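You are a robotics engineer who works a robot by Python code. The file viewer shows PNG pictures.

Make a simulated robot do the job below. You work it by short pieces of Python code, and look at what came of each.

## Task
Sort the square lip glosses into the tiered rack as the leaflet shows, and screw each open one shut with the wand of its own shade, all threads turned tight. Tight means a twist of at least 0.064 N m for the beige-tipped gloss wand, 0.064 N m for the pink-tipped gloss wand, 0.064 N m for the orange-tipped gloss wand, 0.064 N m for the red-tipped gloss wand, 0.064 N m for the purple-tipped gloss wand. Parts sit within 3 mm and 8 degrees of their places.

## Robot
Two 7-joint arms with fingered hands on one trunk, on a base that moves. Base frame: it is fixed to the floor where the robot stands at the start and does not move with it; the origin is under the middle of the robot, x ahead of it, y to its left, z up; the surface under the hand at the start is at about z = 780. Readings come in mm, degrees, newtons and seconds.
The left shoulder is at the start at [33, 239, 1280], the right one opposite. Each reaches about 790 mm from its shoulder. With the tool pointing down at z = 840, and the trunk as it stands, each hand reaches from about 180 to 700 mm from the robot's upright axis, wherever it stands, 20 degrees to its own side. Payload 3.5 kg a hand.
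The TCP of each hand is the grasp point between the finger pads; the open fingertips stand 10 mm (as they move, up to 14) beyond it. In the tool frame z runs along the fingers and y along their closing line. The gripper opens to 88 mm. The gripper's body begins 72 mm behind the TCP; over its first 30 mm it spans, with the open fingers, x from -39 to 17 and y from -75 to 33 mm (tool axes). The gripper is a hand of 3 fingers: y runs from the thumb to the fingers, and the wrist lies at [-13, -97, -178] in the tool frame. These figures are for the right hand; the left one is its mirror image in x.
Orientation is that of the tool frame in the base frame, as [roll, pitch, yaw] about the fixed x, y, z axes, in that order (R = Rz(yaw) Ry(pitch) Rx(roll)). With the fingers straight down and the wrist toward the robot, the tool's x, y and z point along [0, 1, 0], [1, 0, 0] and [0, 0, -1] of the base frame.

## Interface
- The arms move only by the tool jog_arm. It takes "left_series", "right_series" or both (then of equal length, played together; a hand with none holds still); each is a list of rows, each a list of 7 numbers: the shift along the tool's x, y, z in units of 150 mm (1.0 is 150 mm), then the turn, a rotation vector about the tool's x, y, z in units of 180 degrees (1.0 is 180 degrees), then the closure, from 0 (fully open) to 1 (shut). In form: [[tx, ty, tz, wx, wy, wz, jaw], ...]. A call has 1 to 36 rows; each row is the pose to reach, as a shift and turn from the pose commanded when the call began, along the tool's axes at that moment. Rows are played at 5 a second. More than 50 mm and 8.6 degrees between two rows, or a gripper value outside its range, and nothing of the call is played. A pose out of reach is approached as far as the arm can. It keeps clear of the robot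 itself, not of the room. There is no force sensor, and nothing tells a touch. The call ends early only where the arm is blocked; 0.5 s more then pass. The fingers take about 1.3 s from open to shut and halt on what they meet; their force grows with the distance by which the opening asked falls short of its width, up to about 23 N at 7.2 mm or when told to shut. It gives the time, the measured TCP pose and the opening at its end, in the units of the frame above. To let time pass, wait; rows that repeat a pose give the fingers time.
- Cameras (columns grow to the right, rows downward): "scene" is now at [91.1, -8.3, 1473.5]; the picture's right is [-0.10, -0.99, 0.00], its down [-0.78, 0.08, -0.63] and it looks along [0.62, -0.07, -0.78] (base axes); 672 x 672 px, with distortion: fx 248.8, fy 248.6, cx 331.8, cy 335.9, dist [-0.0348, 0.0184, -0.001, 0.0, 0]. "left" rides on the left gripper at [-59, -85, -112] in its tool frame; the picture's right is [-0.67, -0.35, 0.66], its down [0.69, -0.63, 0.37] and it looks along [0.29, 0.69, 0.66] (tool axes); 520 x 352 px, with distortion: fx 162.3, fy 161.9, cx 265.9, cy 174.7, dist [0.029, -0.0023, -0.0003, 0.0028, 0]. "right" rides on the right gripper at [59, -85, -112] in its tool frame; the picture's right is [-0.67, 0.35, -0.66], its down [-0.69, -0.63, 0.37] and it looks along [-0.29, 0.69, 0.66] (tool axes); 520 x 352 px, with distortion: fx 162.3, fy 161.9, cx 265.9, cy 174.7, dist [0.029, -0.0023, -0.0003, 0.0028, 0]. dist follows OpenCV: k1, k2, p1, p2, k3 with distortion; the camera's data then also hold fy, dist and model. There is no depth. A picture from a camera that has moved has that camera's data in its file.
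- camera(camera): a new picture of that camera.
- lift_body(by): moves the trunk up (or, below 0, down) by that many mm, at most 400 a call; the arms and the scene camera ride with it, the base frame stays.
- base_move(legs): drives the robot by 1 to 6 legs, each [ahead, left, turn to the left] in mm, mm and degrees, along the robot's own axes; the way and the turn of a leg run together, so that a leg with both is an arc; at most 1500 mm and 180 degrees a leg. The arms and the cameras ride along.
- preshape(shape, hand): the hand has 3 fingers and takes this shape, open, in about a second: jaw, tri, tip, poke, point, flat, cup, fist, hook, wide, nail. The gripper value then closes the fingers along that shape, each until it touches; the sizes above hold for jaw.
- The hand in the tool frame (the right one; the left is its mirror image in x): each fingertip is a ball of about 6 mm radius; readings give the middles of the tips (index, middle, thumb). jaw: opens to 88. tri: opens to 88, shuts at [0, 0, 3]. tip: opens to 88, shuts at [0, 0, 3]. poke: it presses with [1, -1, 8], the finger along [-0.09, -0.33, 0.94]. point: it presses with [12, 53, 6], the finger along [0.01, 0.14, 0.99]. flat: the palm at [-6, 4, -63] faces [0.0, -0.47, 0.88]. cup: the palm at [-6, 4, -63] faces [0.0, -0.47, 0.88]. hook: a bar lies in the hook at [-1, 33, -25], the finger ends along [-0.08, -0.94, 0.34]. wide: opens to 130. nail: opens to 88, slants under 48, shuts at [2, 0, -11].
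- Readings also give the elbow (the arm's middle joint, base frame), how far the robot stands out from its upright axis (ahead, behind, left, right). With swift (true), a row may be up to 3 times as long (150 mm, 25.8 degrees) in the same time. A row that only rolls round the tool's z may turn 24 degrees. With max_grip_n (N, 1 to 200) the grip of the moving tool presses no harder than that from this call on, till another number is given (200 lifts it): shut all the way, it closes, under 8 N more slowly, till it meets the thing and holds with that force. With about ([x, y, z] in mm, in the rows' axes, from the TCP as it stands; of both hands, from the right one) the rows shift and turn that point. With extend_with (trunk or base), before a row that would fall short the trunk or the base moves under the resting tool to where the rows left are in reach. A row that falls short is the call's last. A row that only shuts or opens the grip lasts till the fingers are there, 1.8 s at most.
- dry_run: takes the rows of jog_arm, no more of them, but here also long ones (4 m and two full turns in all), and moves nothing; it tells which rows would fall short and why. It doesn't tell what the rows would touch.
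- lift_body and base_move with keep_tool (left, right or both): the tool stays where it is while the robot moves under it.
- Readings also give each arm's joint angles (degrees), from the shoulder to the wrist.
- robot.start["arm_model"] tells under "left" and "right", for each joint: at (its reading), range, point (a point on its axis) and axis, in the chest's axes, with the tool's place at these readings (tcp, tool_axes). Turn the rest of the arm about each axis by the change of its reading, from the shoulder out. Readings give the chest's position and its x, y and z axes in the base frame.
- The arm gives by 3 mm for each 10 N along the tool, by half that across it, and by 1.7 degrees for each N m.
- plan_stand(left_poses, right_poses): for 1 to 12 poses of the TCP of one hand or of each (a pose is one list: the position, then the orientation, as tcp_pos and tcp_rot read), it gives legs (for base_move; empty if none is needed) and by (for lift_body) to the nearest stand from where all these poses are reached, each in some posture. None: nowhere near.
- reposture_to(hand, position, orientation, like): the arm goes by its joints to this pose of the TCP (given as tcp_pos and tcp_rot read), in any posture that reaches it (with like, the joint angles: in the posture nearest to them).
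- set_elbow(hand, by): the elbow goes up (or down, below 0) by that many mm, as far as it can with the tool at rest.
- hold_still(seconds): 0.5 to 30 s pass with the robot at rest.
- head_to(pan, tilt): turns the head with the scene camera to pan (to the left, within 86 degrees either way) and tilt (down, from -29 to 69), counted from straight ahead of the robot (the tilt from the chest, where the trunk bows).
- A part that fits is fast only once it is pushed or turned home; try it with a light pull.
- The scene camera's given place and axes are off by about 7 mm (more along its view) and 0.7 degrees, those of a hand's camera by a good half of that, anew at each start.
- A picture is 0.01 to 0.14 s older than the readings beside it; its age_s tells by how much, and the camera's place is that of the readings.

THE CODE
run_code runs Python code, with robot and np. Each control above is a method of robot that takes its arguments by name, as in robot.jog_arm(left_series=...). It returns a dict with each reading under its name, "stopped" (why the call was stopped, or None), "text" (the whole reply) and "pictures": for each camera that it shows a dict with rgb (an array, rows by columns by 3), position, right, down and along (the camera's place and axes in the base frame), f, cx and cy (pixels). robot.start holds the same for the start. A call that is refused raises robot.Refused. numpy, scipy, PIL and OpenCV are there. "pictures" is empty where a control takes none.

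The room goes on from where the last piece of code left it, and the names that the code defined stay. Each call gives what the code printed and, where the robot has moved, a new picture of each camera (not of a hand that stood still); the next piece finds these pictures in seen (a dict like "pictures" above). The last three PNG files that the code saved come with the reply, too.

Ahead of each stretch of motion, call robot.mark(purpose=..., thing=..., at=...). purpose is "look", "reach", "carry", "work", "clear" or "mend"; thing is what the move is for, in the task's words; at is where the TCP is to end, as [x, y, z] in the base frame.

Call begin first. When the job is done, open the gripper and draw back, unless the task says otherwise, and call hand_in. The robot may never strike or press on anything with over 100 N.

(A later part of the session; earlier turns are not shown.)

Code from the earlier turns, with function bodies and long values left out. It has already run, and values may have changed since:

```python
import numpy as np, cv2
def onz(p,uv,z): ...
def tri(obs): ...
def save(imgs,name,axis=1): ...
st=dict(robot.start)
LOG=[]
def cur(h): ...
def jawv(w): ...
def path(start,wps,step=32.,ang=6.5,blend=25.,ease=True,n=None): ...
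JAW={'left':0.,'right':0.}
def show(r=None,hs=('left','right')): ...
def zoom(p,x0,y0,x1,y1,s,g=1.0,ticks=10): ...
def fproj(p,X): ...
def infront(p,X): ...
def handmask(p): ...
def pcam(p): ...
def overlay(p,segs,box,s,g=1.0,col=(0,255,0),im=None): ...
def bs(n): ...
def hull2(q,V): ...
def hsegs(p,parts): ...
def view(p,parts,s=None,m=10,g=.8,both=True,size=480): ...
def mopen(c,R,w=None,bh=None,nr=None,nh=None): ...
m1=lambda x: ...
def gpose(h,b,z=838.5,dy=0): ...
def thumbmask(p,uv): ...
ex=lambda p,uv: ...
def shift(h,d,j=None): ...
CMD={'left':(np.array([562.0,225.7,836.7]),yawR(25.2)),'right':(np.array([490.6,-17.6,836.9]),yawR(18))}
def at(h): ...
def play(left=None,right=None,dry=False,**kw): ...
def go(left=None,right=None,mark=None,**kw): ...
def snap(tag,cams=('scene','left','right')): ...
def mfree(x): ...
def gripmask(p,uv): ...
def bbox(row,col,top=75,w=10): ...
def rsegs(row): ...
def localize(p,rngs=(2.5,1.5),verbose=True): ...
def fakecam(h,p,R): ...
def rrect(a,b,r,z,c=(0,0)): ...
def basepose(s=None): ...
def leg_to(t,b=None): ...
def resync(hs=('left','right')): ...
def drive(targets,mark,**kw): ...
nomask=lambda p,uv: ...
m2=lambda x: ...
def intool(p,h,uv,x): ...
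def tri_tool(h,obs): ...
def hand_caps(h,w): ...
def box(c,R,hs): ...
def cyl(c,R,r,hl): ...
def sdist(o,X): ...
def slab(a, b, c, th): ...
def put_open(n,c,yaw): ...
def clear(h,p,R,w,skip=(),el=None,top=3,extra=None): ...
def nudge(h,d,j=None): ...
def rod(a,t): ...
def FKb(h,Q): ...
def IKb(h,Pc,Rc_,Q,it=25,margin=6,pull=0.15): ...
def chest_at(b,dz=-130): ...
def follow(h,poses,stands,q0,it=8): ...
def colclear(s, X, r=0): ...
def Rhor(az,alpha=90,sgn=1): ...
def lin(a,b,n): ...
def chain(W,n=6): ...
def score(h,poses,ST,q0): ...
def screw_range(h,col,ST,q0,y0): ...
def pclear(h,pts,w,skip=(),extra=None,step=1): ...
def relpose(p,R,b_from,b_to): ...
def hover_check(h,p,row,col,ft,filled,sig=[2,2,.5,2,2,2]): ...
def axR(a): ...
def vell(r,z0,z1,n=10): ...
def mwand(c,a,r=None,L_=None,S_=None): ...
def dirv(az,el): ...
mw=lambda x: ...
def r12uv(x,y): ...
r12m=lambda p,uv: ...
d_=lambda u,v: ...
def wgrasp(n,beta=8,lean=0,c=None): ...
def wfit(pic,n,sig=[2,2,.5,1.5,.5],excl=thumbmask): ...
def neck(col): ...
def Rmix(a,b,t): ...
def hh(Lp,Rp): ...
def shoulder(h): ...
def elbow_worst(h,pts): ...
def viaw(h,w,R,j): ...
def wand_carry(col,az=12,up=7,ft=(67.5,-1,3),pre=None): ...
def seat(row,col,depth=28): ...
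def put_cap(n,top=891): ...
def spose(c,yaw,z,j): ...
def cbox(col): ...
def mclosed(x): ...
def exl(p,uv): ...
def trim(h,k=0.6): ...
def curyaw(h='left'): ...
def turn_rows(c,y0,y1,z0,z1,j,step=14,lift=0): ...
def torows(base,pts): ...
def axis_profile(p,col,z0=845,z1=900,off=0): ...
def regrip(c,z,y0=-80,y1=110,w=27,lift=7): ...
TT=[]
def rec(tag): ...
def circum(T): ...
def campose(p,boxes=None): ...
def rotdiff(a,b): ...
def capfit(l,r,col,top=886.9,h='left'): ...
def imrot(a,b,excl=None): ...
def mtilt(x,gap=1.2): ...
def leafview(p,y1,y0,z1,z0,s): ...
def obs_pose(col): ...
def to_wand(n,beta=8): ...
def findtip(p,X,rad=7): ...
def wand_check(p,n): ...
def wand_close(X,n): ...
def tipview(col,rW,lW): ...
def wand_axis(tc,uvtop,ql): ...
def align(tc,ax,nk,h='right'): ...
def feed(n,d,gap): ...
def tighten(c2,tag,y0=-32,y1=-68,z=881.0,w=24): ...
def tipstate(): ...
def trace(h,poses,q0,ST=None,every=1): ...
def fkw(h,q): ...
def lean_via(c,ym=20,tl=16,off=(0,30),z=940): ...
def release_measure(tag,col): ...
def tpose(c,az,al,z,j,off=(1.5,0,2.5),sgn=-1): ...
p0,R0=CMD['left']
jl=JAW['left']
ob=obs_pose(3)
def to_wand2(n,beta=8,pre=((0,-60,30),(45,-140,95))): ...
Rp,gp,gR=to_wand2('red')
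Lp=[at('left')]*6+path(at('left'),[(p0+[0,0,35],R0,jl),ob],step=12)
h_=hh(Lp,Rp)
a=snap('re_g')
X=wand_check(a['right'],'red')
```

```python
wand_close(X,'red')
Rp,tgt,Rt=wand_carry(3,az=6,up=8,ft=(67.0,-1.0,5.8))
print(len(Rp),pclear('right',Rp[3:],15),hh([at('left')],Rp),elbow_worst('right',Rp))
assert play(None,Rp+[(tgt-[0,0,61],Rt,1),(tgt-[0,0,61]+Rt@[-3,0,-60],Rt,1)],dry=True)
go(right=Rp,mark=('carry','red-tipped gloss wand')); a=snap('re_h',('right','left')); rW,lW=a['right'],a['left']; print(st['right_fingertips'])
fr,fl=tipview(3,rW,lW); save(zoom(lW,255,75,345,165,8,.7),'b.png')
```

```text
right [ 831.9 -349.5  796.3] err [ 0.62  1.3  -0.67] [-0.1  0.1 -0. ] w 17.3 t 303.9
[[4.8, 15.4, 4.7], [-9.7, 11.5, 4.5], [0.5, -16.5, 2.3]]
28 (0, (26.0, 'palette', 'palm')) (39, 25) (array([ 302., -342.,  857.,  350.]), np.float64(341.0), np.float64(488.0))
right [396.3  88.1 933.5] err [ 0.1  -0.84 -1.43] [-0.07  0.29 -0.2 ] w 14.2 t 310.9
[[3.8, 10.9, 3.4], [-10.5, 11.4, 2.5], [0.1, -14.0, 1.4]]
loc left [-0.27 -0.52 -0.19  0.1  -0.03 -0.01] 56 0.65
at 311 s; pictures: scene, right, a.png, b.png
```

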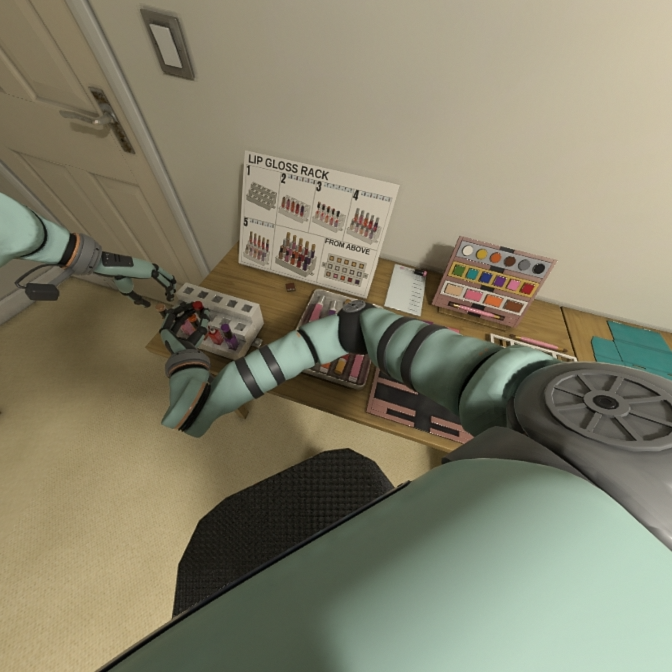

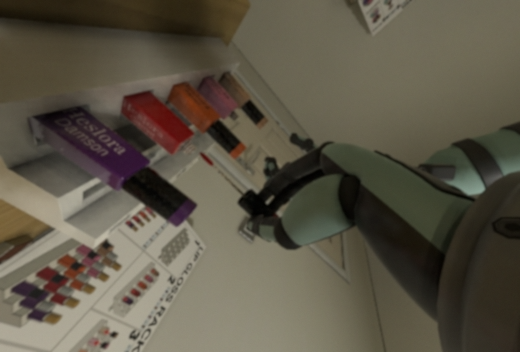

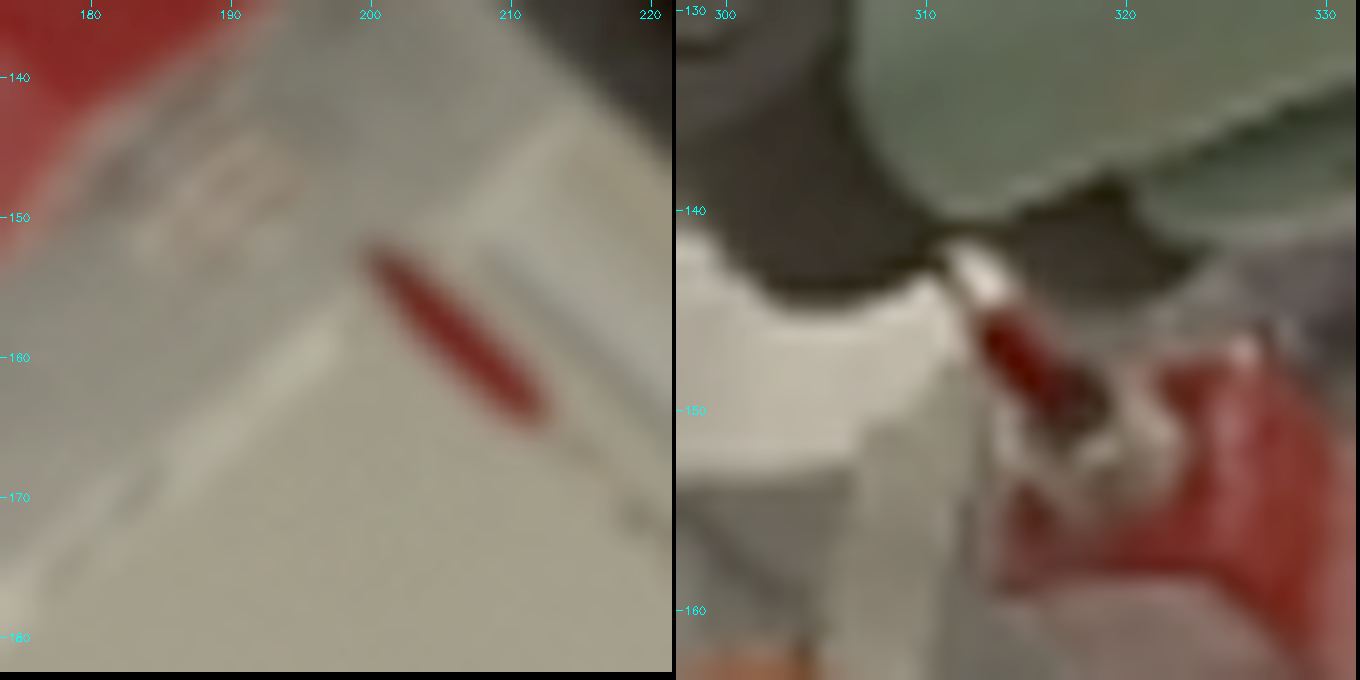

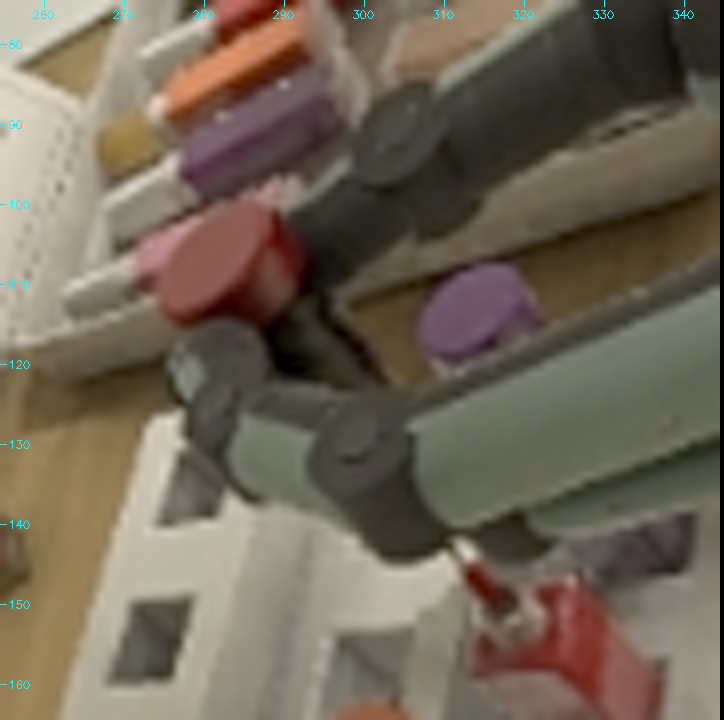

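```python
qr,ql=pcam(rW),pcam(lW)
nk,e1=tri([(qr,fr(255,240)),(ql,fl(1072,405))]); tc,e2=tri([(qr,fr(457,335)),(ql,fl(1022,355))]); print(nk,e1,tc,e2,neck(3))
T,R=cur('right'); print('tip centre in tool',R.T@(tc-T),'d',nk-tc)
ax=wand_axis(tc,[281.2,106.9],ql); p1,R1_=align(tc,ax,nk); print(p1-CMD['right'][0])
te=tc-ax*6.2
save([overlay(lW,[(te,te+ax*84),(nk,nk+[0,0,4])],(265,90,335,160),9,.7),overlay(rW,[(te,te+ax*84),(nk,nk+[0,0,4])],(175,135,275,235),7,.7)],'b.png')
```

```text
[401.63  89.14 860.48] [array([-0. ,  0.2]), array([0.1, 0.1])] [399.24  91.55 871.43] [array([-0. ,  0.4]), array([0.2, 0.2])] [402.07  88.55 859.93]
tip centre in tool [62.05  3.18  3.59] d [  2.39  -2.41 -10.95]
top [398.4   88.14 949.43] lean deg [-0.62 -2.5 ]
[3.06 0.31 0.12]
at 311 s; pictures: b.png
```

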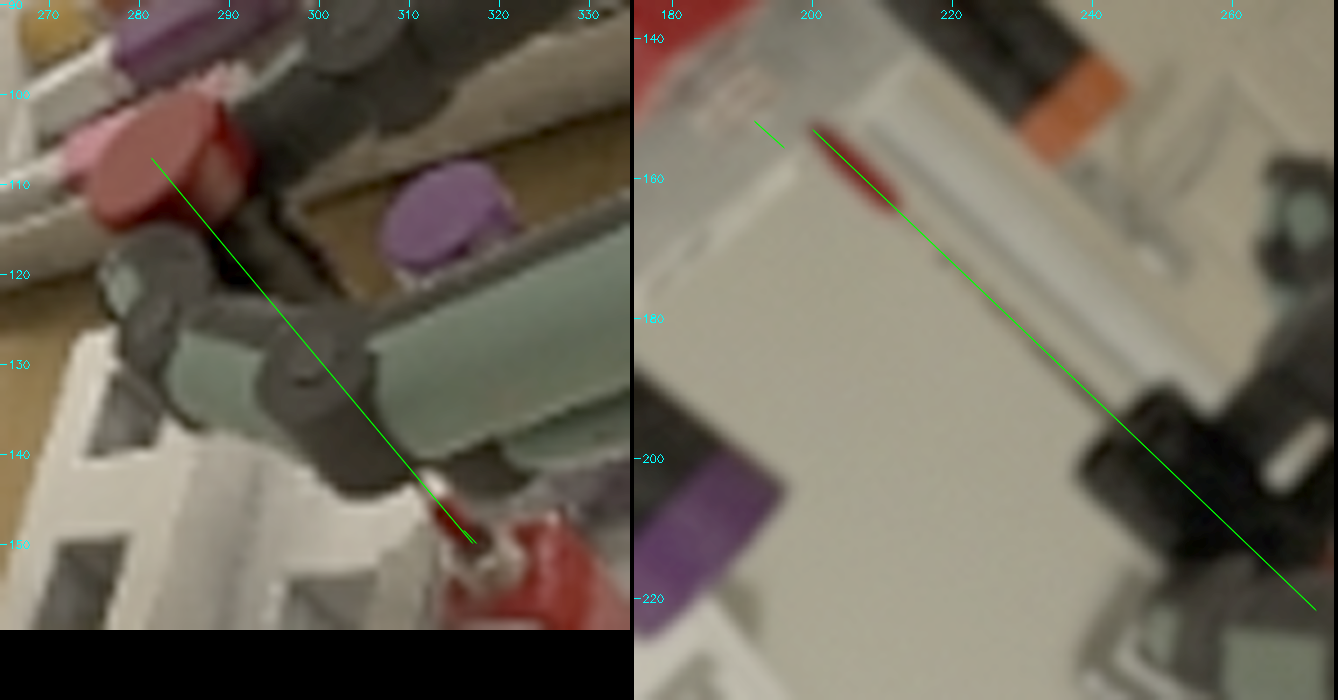

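View /workdir/runs/start0/b.png

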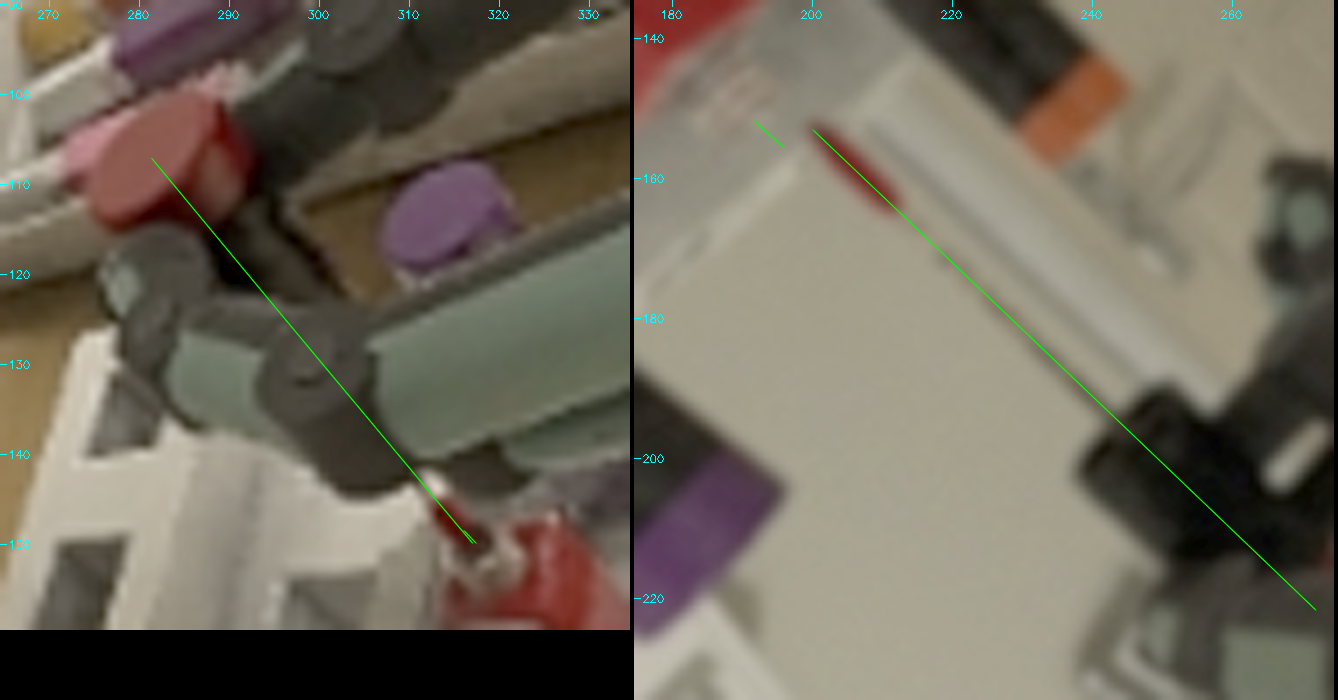

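```python
go(right=[(p1,R1_,1)],mark=('carry','red-tipped gloss wand')); a=snap('re_h2',('right','left')); rW,lW=a['right'],a['left']; fr,fl=tipview(3,rW,lW)
```

```text
right [398.3  89.1 935.5] err [-0.95 -0.15  0.45] [ 0.28 -0.02 -0.  ] w 14.1 t 311.5
loc left [-0.22 -0.6  -0.28  0.13 -0.02 -0.02] 60 0.64
at 312 s; pictures: scene, a.png
```

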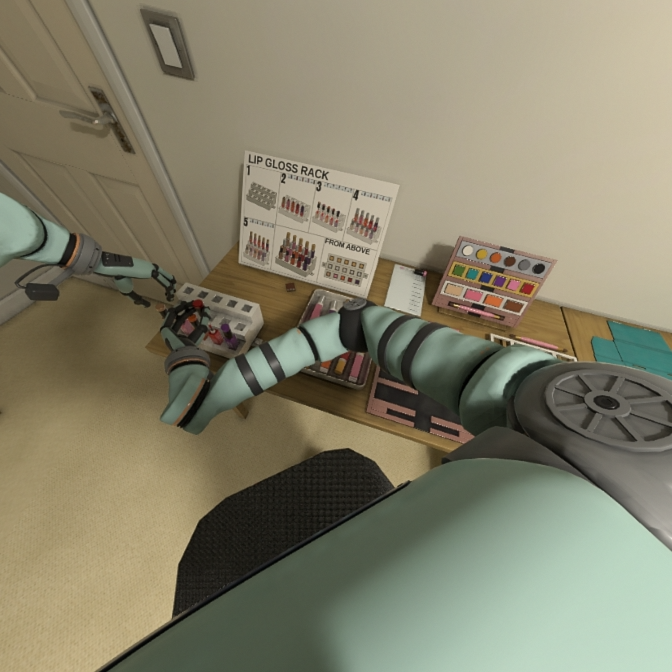

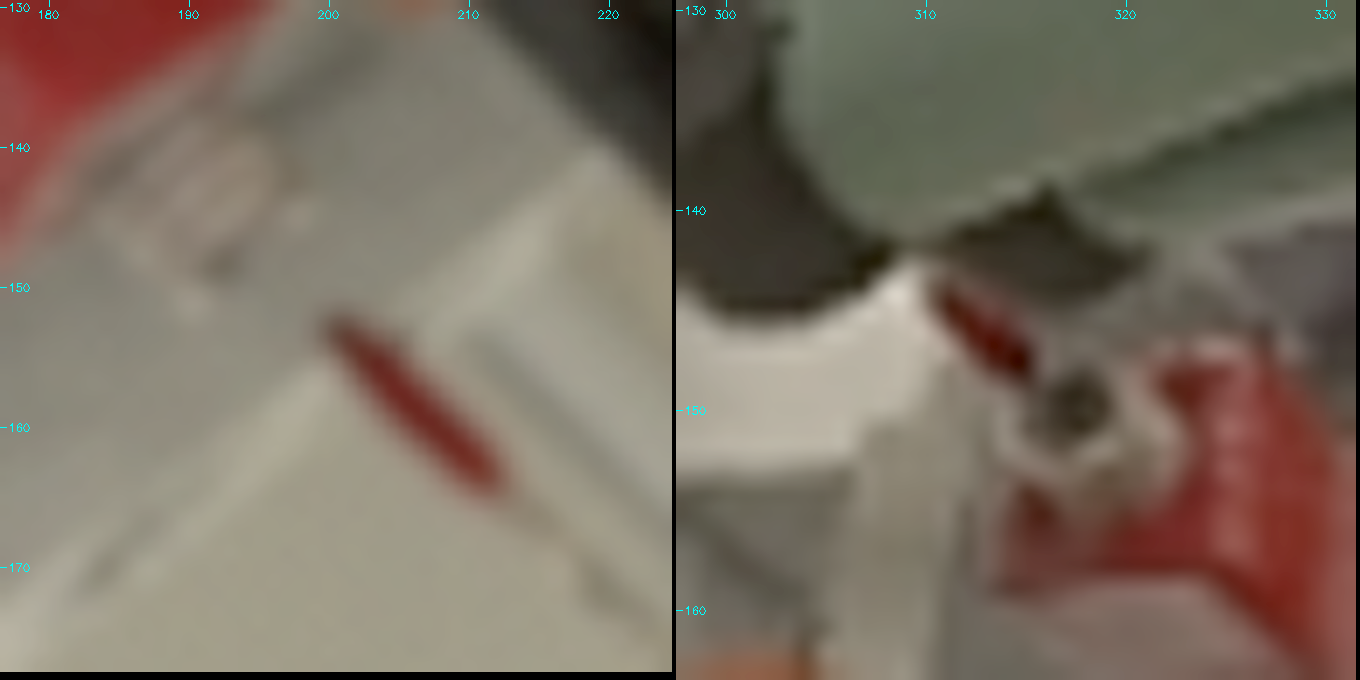

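```python
qr,ql=pcam(rW),pcam(lW)
nk,e1=tri([(qr,fr(255,252)),(ql,fl(1070,408))]); tc,e2=tri([(qr,fr(415,405)),(ql,fl(985,328))]); print(nk,e1,tc,e2)
d=nk-tc; print(d); assert np.abs(d[:2]).max()<1.6
a=feed('red',np.r_[d[:2],0],-d[2]-6.2)
```

```text
[401.92  88.95 860.2 ] [array([-0. ,  0.2]), array([0.1, 0.1])] [402.32  89.14 871.79] [array([-0. ,  0.3]), array([0.1, 0.1])]
[ -0.4   -0.19 -11.58]
(7, (6.1, 'c_orange', 'mid0'))
right [399.9  88.9 878. ] err [ 1.05 -0.15  1.34] [ 0.19  0.04 -0.1 ] w 14.1 t 314.3
[[3.8, 10.9, 3.4], [-10.5, 11.4, 2.5], [0.1, -14.0, 1.4]]
at 314 s; pictures: scene, right, a.png
```

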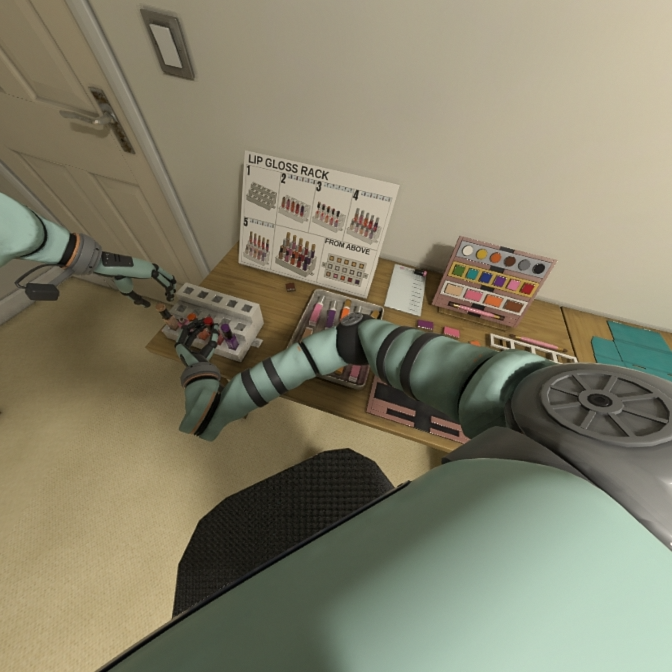

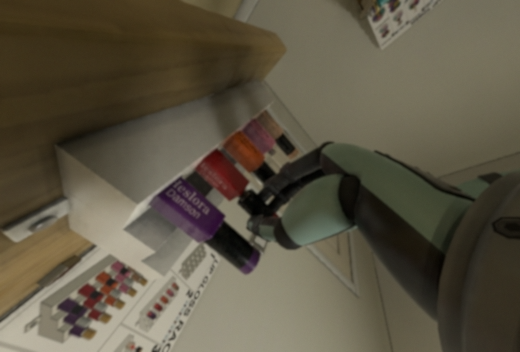

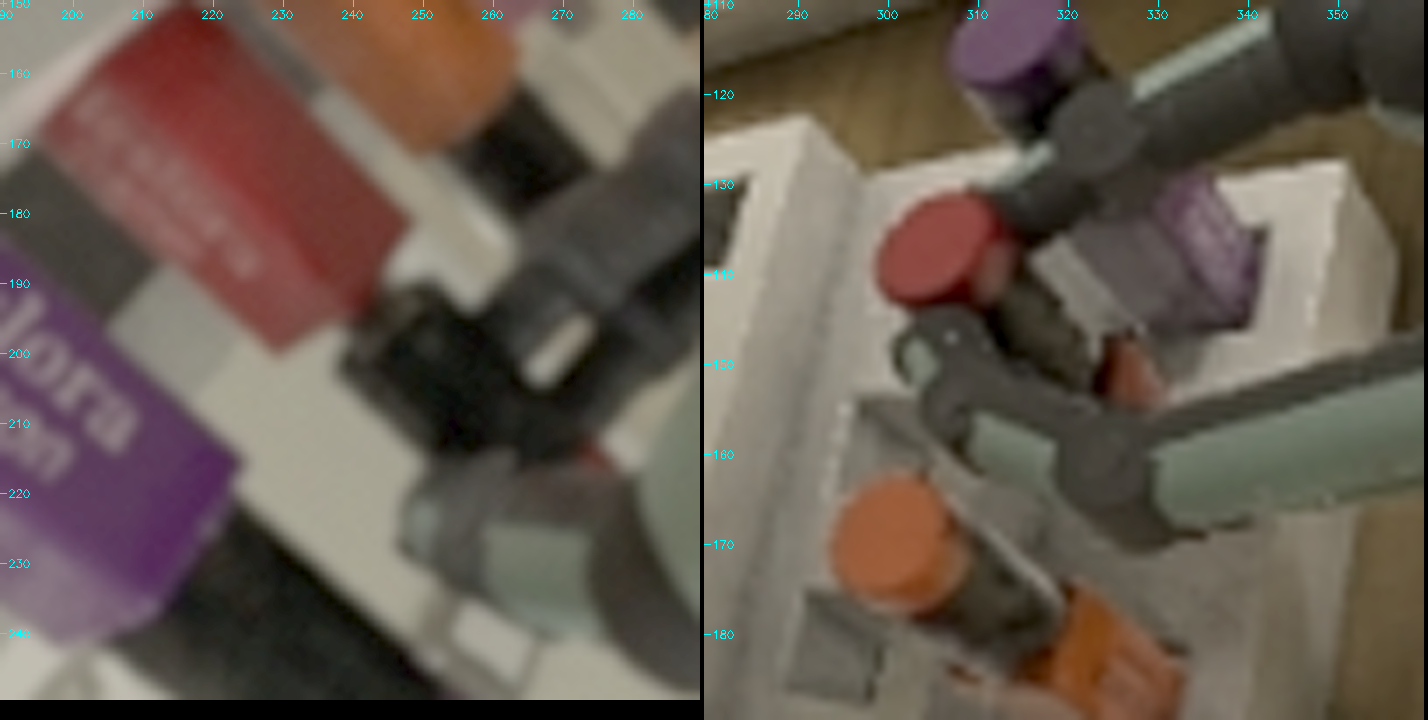

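```python
put_cap('red')
p0,R0=CMD['right']; j=jawv(22)
Rp=[(p0,R0,j)]+path((p0,R0,j),[(p0+R0@[-3,0,-68],R0,j)],step=22)
c=np.array([402.8,89.6]); jl=jawv(27)
Lp=[at('left')]*2+path(at('left'),[spose(c+[0,50],20,935,jl),spose(c,90,918,jl),spose(c,102,905,jl)],step=30,ang=6.8)
print(len(Lp),len(Rp),hh(Lp,Rp),pclear('left',Lp,27),pclear('right',Rp,22,skip=['c_red','o_red']),play(Lp,Rp,dry=True))
for ys,y in ((108,-80),(102,-86)):
    print(ys,y,play(Lp[::4]+[spose(c,ys,887,jl)]+[spose(c,yy,884,jl) for yy in np.linspace(ys,y,12)]+[spose(c,yy,890,jl) for yy in np.linspace(y,ys,12)],None,dry=True))
for z,w in ((887.3,27),(884,25),(884,14),(882,14),(882,25),(891,25)):
    print(z,w,pclear('left',[spose(c,y,z,1) for y in range(110,-90,-10)],w,skip=['c_red','o_red']),[clear('left',*spose(c,y,z,1)[:2],w,skip=['c_red','o_red'],top=1)[0][0] for y in (108,-70,-80)])
```

```text
29 6 (47, 28) (28, (9.6, 'c_red', 'th0')) (0, (3.5, 'c_orange', 'mid0')) True
108 -80 True
102 -86 True
887.3 27 (4, (-1.2, 'c_orange', 'mid0')) [-0.3, 1.8, 1.3]
884 25 (4, (-2.7, 'c_orange', 'mid0')) [-1.8, 0.3, -0.2]
884 14 (4, (1.1, 'c_orange', 'mid0')) [2.1, 4.0, 4.0]
882 14 (4, (-0.1, 'c_orange', 'mid0')) [1.1, 3.3, 3.3]
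882 25 (4, (-3.8, 'c_orange', 'mid0')) [-3.0, -1.0, -1.7]
891 25 (4, (1.9, 'c_orange', 'mid0')) [2.9, 4.7, 4.5]
at 314 s; pictures: scene
```

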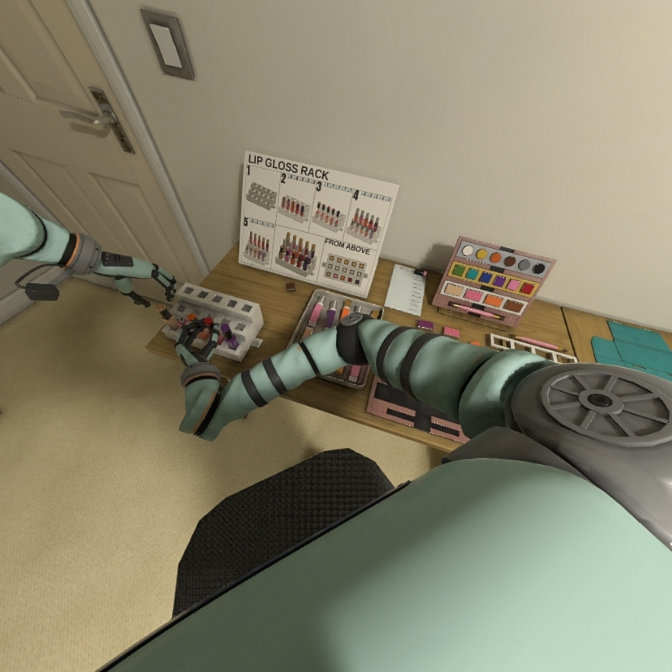

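```python
print([(y,clear('left',*spose(c,y,886,1)[:2],22,skip=['c_red','o_red'],top=1)[0][0]) for y in range(110,-120,-10)])
jl=jawv(24)
Lp=[at('left')]*2+path(at('left'),[spose(c+[0,50],20,935,jl),spose(c,92,918,jl),spose(c,106,905,jl)],step=30,ang=6.8)
go(Lp,Rp,mark=('reach','red-tipped gloss wand'))
a=snap('re_over',('left','right'))
save([axis_profile(a['right'],3),zoom(a['left'],240,160,340,260,6,.7)],'a.png'); show()
```

```text
[(110, 0.7), (100, 0.8), (90, 2.4), (80, 0.5), (70, -0.3), (60, 0.6), (50, 3.1), (40, 6.5), (30, 10.3), (20, 13.9), (10, 17.2), (0, 20.5), (-10, 22.1), (-20, 18.9), (-30, 15.2), (-40, 11.3), (-50, 7.4), (-60, 4.4), (-70, 2.5), (-80, 2.3), (-90, 3.4), (-100, 2.4), (-110, 1.2)]
left [402.   88.5 905.8] err [-0.8 -1.1  0.8] [ 0.12 -0.07  0.1 ] w 24.2 t 321.9
right [332.3  80.4 881.6] err [ 1.03 -1.7   0.9 ] [ 0.28 -0.02 -0.1 ] w 23.8 t 321.9
left [402.0, 88.5, 905.8] [179.9, 0.1, -163.9] w 24.2 q [120.3, 19.2, -118.6, 83.6, 125.4, -95.1, 173.0] el [196.7, 68.4, 1252.2]
right [332.3, 80.4, 881.6] [-111.1, 87.7, -105.2] w 23.8 q [61.6, -0.6, -86.3, 84.9, 7.4, -125.0, 49.4] el [378.2, -220.7, 953.0]
t 321.9 chest [66.6, -290.2, 1141.7] base [54.6, -303.2, 43.2] stopped None
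at 322 s; pictures: scene, right, left, a.png
```

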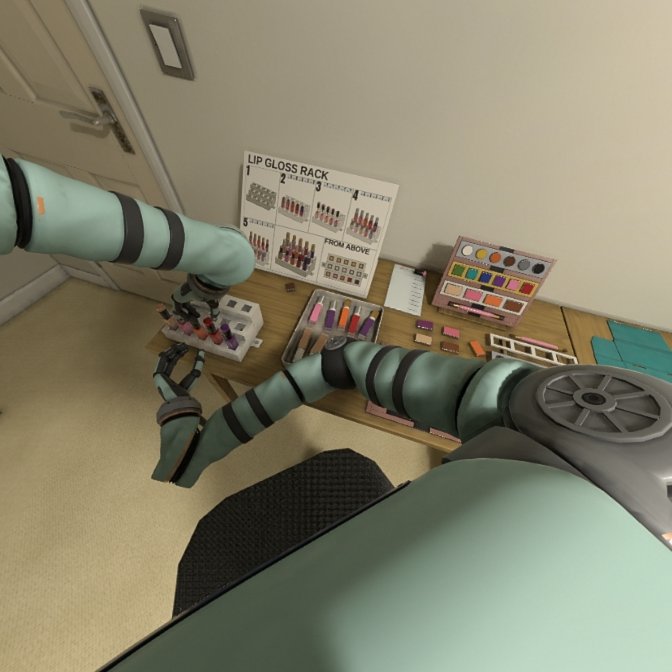

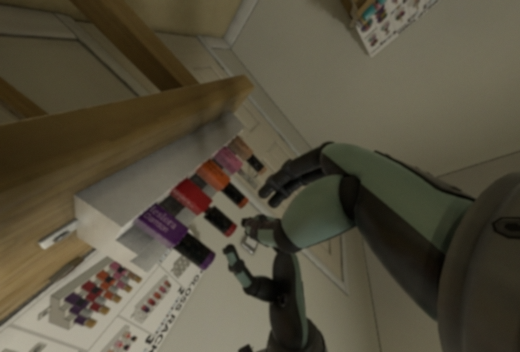

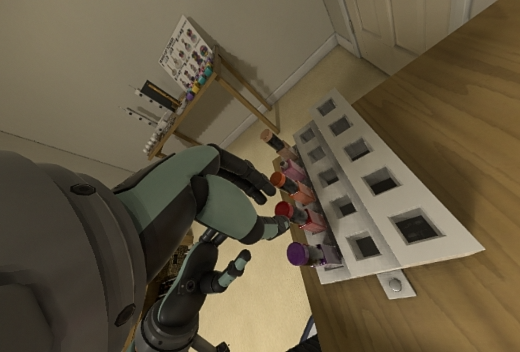

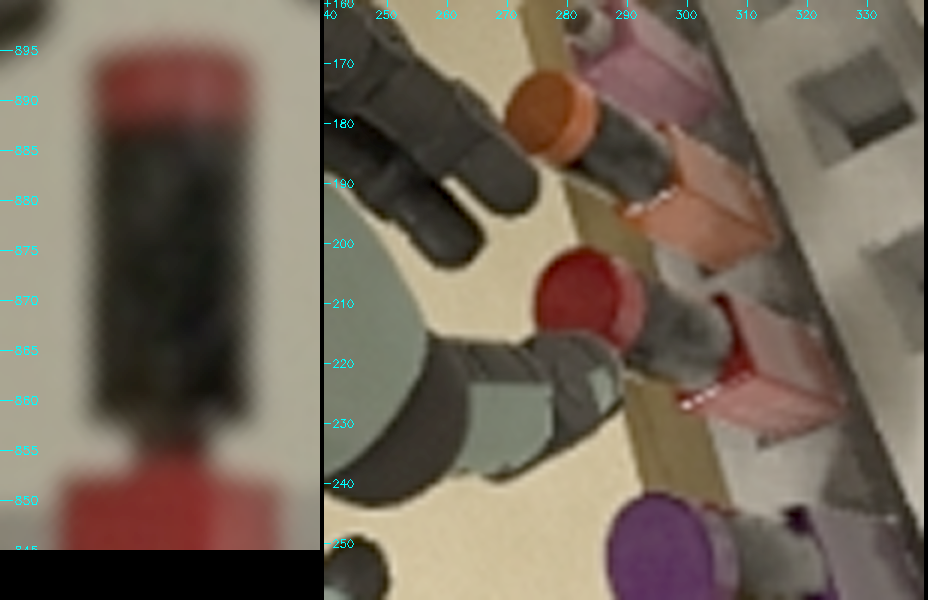

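```python
p=a['left']; p['boxes']=[cbox(k) for k in range(5)]; localize(p); p['boxes']=[]
X=onz(pcam(p),[[281.3,209.3]],891.4)[0]; T,R=cur('left'); print(X,'tool',R.T@(X-T))
c=(X[:2]+seat(0,3)[:2])/2+[0.7,0.9]; print(c)
Y0,Y1=96,-92; jl=jawv(23)
pre=[spose(c,101,897,jl),spose(c,Y0,891,jl),spose(c,Y0,887.8,jl),spose(c,Y0,887.8,1.)]
assert play(pre+turn_rows(c,Y0,Y1,887.8,886,1.)+regrip(c,886.5,Y1,Y0,w=22,lift=8)[2:],dry=True)
go(pre,mark=('reach','red-tipped gloss wand'),max_grip_n=12); s_=tipstate(); print(s_)
assert 11.5<s_['r']<15.5 and np.abs(s_['c']).max()<3.5
go(turn_rows(c,Y0,Y1,887.8,886.0,1.),mark=('work','red-tipped gloss wand')); rec('re1'); s_=tipstate(); print(s_)
save([axis_profile(TT[-1][1]['right'],3),zoom(TT[-1][1]['left'],220,130,360,260,5,.7)],'a.png')
```

```text
loc left [ 0.91 -0.47 -0.42  0.02  0.03  0.01] 173 0.8
[402.68  89.32 891.4 ] tool [-0.86  0.57 14.4 ]
[403.08  89.84]
left [403.9  89.3 889. ] err [ 0.82 -0.54  1.2 ] [0.07 0.31 0.2 ] w 13.3 t 324.0
{'thumb_x': np.float64(0.1), 'c': array([ 0.9, -2.2]), 'r': 13.5, 'ang': array([-27.,  35.,  -3.])}
left [402.9  88.3 887.4] err [-0.18 -1.54  1.4 ] [-0.1  0.  -0.2] w 8.2 t 328.0
   tips [[-5.0, 8.3, 3.6], [10.3, 7.6, 5.1], [0.6, -14.1, 2.8]] q [82.8, 29.4, -67.8, 56.8, 150.2, -106.0, -61.1]
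{'thumb_x': np.float64(0.6), 'c': array([ 2.2, -1.8]), 'r': 12.4, 'ang': array([-35.,  41.,  -7.])}
at 328 s; pictures: scene, left, a.png
```

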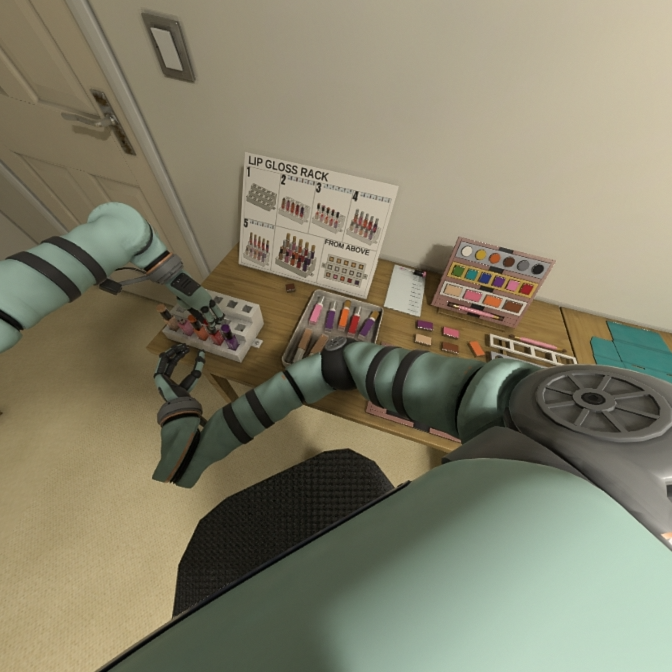

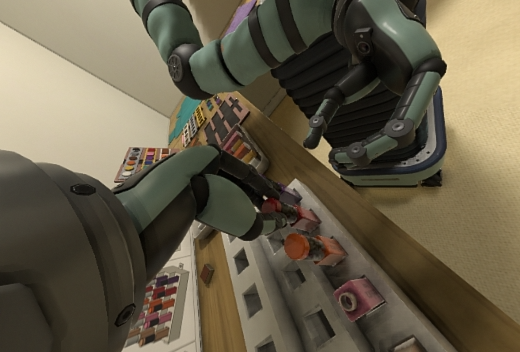

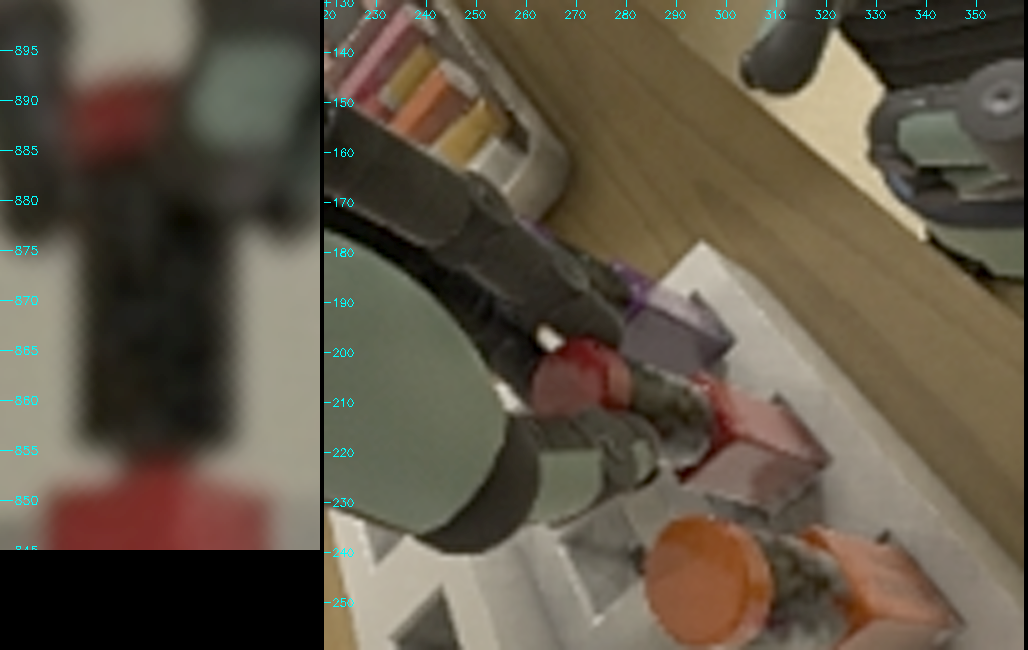

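```python
c=np.array([403.2,89.9])
go(regrip(c,886.3,Y1,Y0,w=22,lift=8)+[spose(c,Y0,886.3,1.)],mark=('work','red-tipped gloss wand')); s_=tipstate(); print(s_); assert 11.5<s_['r']<15.5 and np.abs(s_['c']).max()<3.5
go(turn_rows(c,Y0,Y1,886.3,884.5,1.)); rec('re2'); s_=tipstate(); print(s_)
ims=[axis_profile(TT[-1][1]['right'],3)]
if s_['thumb_x']>-2.5 and np.abs(s_['c']).max()<3.5:
    go(regrip(c,885,Y1,Y0,w=22,lift=8)+[spose(c,Y0,885,1.)]); s_=tipstate(); print(s_); assert 11.5<s_['r']<15.5 and np.abs(s_['c']).max()<3.5
    go(turn_rows(c,Y0,Y1+8,885,883.3,1.)); rec('re3'); print(tipstate()); ims.append(axis_profile(TT[-1][1]['right'],3))
save(ims+[zoom(TT[-1][1]['left'],220,130,360,260,5,.7)],'a.png')
```

```text
left [401.6  88.8 886.7] err [-1.6 -1.1  0.4] [ 0.2   0.02 -0.2 ] w 10.4 t 332.9
{'thumb_x': np.float64(0.5), 'c': array([-1.6, -0.9]), 'r': 13.9, 'ang': array([-15.,  56.,   9.])}
left [403.   89.4 885.2] err [-0.2 -0.5  0.7] [-0.11 -0.2  -0.2 ] w 9.1 t 336.7
   tips [[-4.8, 11.5, 3.4], [8.8, 7.7, 3.5], [0.6, -12.2, 2.2]] q [83.5, 30.1, -69.5, 57.6, 150.9, -104.5, -61.9]
{'thumb_x': np.float64(0.6), 'c': array([-0.7, -0. ]), 'r': 12.2, 'ang': array([-20.,  51.,   6.])}
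left [401.4  87.8 886.6] err [-1.8 -2.1  1.6] [ 0.21 -0.08  0.1 ] w 10.8 t 341.6
{'thumb_x': np.float64(0.0), 'c': array([-2.3, -1.2]), 'r': 14.5, 'ang': array([-10.,  53.,   9.])}
left [403.5  88.5 885. ] err [ 0.3 -1.4  1.7] [0.1  0.01 0.4 ] w 9.8 t 345.6
   tips [[-4.9, 13.1, 3.5], [9.3, 5.1, 1.7], [-2.2, -11.0, 1.9]] q [83.0, 33.2, -71.3, 62.5, 148.0, -95.2, -58.4]
{'thumb_x': np.float64(-2.2), 'c': array([-2.3,  1.2]), 'r': 12.2, 'ang': array([-12.,  71.,   0.])}
at 346 s; pictures: scene, left, a.png
```

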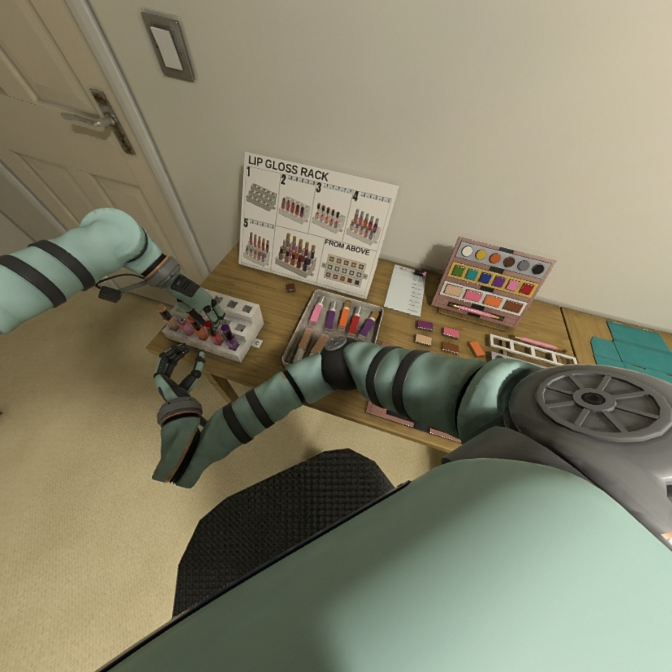

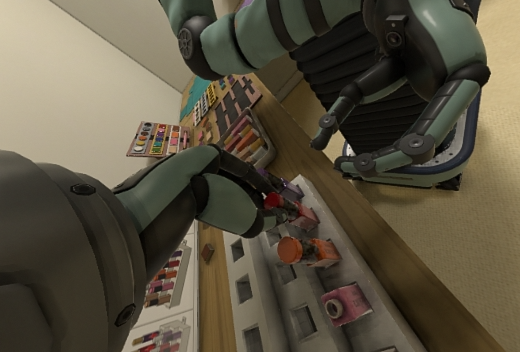

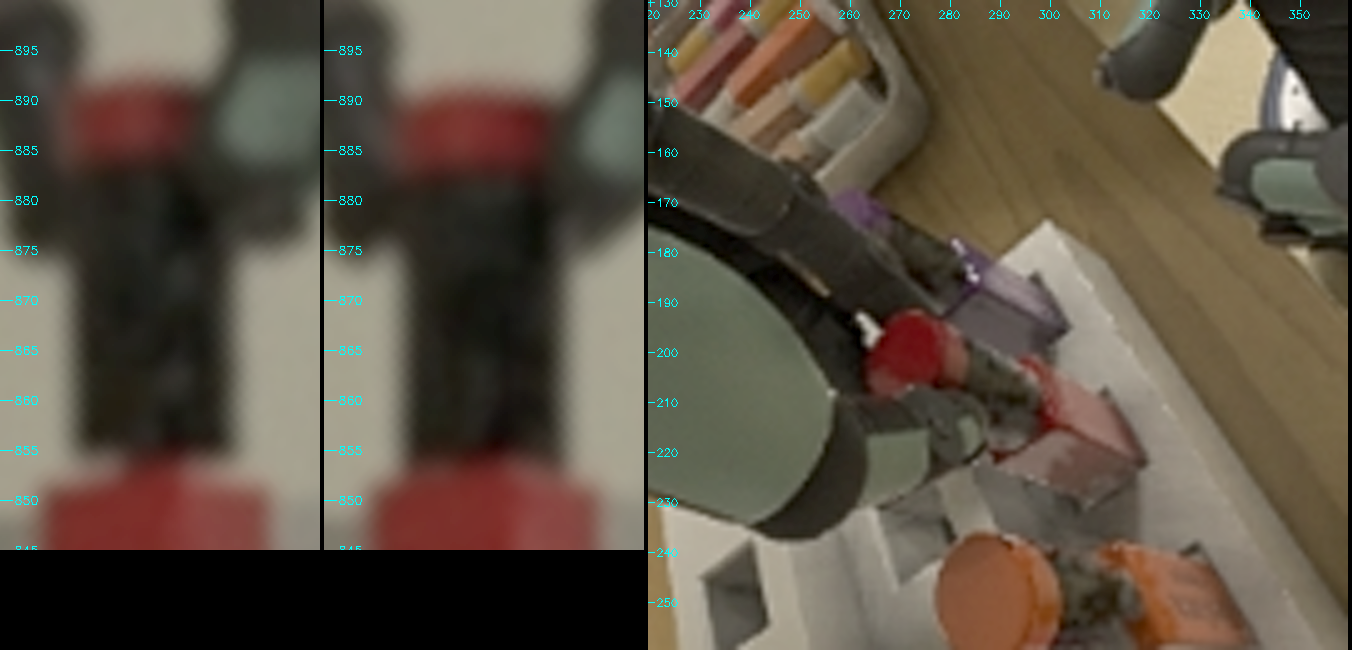

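```python
c2=np.array([403.2,89.9]); j=jawv(23); zp=CMD['left'][0][2]
rows=[spose(c,-84,zp,jawv(22)),spose(c,-78,zp+3,j),spose(c,-70,zp+4,j)]+[spose(c2,y,zp+4,j) for y in (-52,-34,-16)]+[spose(c2,-8,zp,j),spose(c2,-3,881,j),spose(c2,-3,881,1.)]
go(rows,mark=('work','red-tipped gloss wand'),max_grip_n=200); print(tipstate())
go([spose(c2,y,881,1.) for y in np.linspace(-3,-46,8)[1:]]); rec('re4'); print(tipstate())
save([axis_profile(TT[-1][1]['right'],3),zoom(TT[-1][1]['left'],220,130,360,260,5,.7)],'a.png')
```

```text
left [402.1  89.6 882.2] err [-1.1 -0.3  1.2] [-0.09  0.11  0.1 ] w 11.8 t 349.9
{'thumb_x': np.float64(-0.6), 'c': array([0.7, 0.7]), 'r': 12.5, 'ang': array([-29.,  50.,  -6.])}
left [403.7  89.1 880.3] err [ 0.5 -0.8 -0.7] [-0.01 -0.42 -0.1 ] w 9.6 t 351.7
   tips [[-6.5, 12.7, 2.7], [9.4, 6.9, 1.6], [-3.9, -10.1, 1.9]] q [82.3, 46.3, -77.6, 85.3, 125.9, -57.5, -29.3]
{'thumb_x': np.float64(-3.9), 'c': array([-1.5,  1.7]), 'r': 12.1, 'ang': array([-24.,  64., -11.])}
at 352 s; pictures: scene, left, a.png
```

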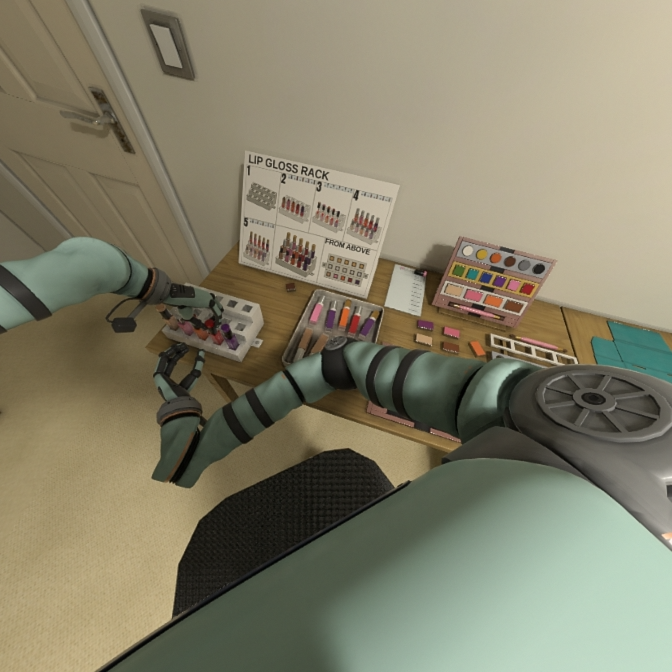

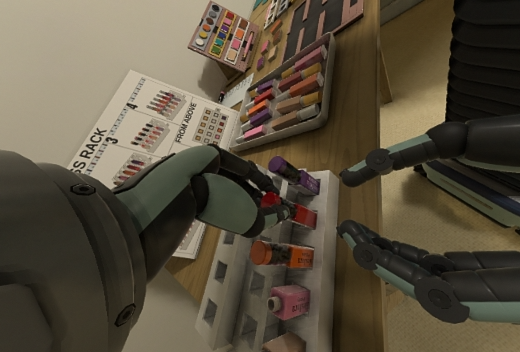

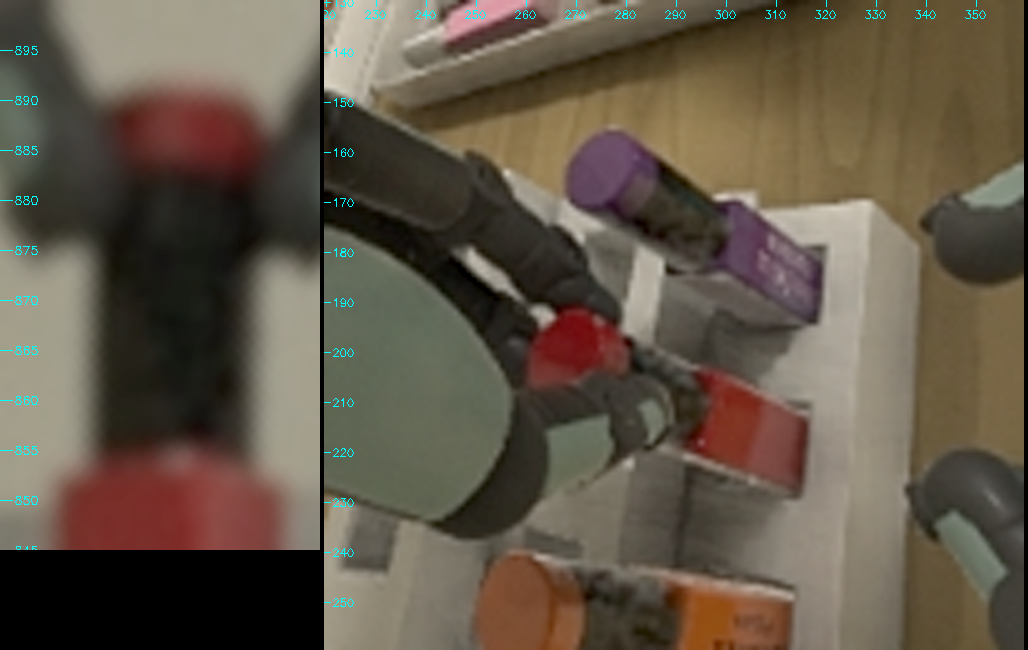

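```python
print(LOG[0].keys())
best=[]
for i,p in enumerate(LOG):
    if p['cam']=='scene': continue
    q=pcam(p)
    for nm,X in (('fin',np.array([730,0,845.])),('s5',np.array([735,160,850.])),('s4',np.array([810,-150,985.]))):
        if not infront(q,X[None]).all(): continue
        u=fproj(q,[X,X+[0,10,0],X+[5,0,8.6]])
        if 20<u[0,0]<500 and 20<u[0,1]<330 and not handmask(p)[int(u[0,1]),int(u[0,0])]: best.append((round(float(np.sqrt(abs(np.cross(u[1]-u[0],u[2]-u[0]))))/10,2),i,nm,p['cam'],p.get('tag')))
print(sorted(best)[::-1][:25])
```

```text
dict_keys(['position', 'right', 'down', 'along', 'f', 'cx', 'cy', 'fy', 'dist', 'model', 'age_s', 'rgb', 'cam', 'tag', 'st', 'f32', 'mask', 'dx', 'sig'])
[(0.99, 18, 's5', 'left', 'redover'), (0.98, 21, 's5', 'left', 'redin'), (0.97, 10, 's5', 'left', 'atgrasp1c'), (0.97, 7, 's5', 'left', 'atgrasp1'), (0.87, 160, 'fin', 'right', 're_h'), (0.87, 112, 'fin', 'right', 'w2over2'), (0.86, 162, 'fin', 'right', 're_h2'), (0.85, 137, 's5', 'right', 'be_h'), (0.85, 111, 'fin', 'right', 'w2over'), (0.76, 164, 'fin', 'right', 'reddown'), (0.75, 114, 'fin', 'right', 'purpledown'), (0.73, 139, 's5', 'right', 'beigedown'), (0.71, 4, 's5', 'left', 'over1'), (0.66, 16, 's4', 'right', 'pinkin'), (0.66, 14, 's4', 'right', 'pinkover'), (0.66, 11, 's4', 'right', 'atgrasp1c'), (0.65, 175, 'fin', 'right', 're4'), (0.65, 173, 'fin', 'right', 're3'), (0.65, 171, 'fin', 'right', 're2'), (0.65, 169, 'fin', 'right', 're1'), (0.65, 167, 'fin', 'right', 're_over'), (0.65, 121, 'fin', 'right', 'pu1o'), (0.65, 8, 's4', 'right', 'atgrasp1'), (0.64, 133, 'fin', 'right', 'pu_open2'), (0.64, 131, 'fin', 'right', 'pu5')]
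at 352 s; pictures: none, as the robot has not moved
```

```python
save([leafview(LOG[18],212,60,900,790,5),leafview(LOG[160],90,-110,900,790,5)],'a.png')
ims=[]
for i in (18,21,7,146,148,175,174):
    p=LOG[i]; u=fproj(pcam(p),[seat(0,3)+[0,0,48]])[0].astype(int); print(i,p['tag'],p['cam'],u)
    if 25<u[0]<495 and 25<u[1]<327: ims.append(zoom(p,u[0]-25,u[1]-25,u[0]+25,u[1]+25,6,.7))
save(ims,'b.png')
```

```text
18 redover left [1346 1344]
21 redin left [1556 1592]
7 atgrasp1 left [186379641 184659970]
146 be2 right [ 40 373]
148 be3 right [ 40 373]
175 re4 right [192 197]
174 re4 left [299 214]
at 352 s; pictures: a.png, b.png
```

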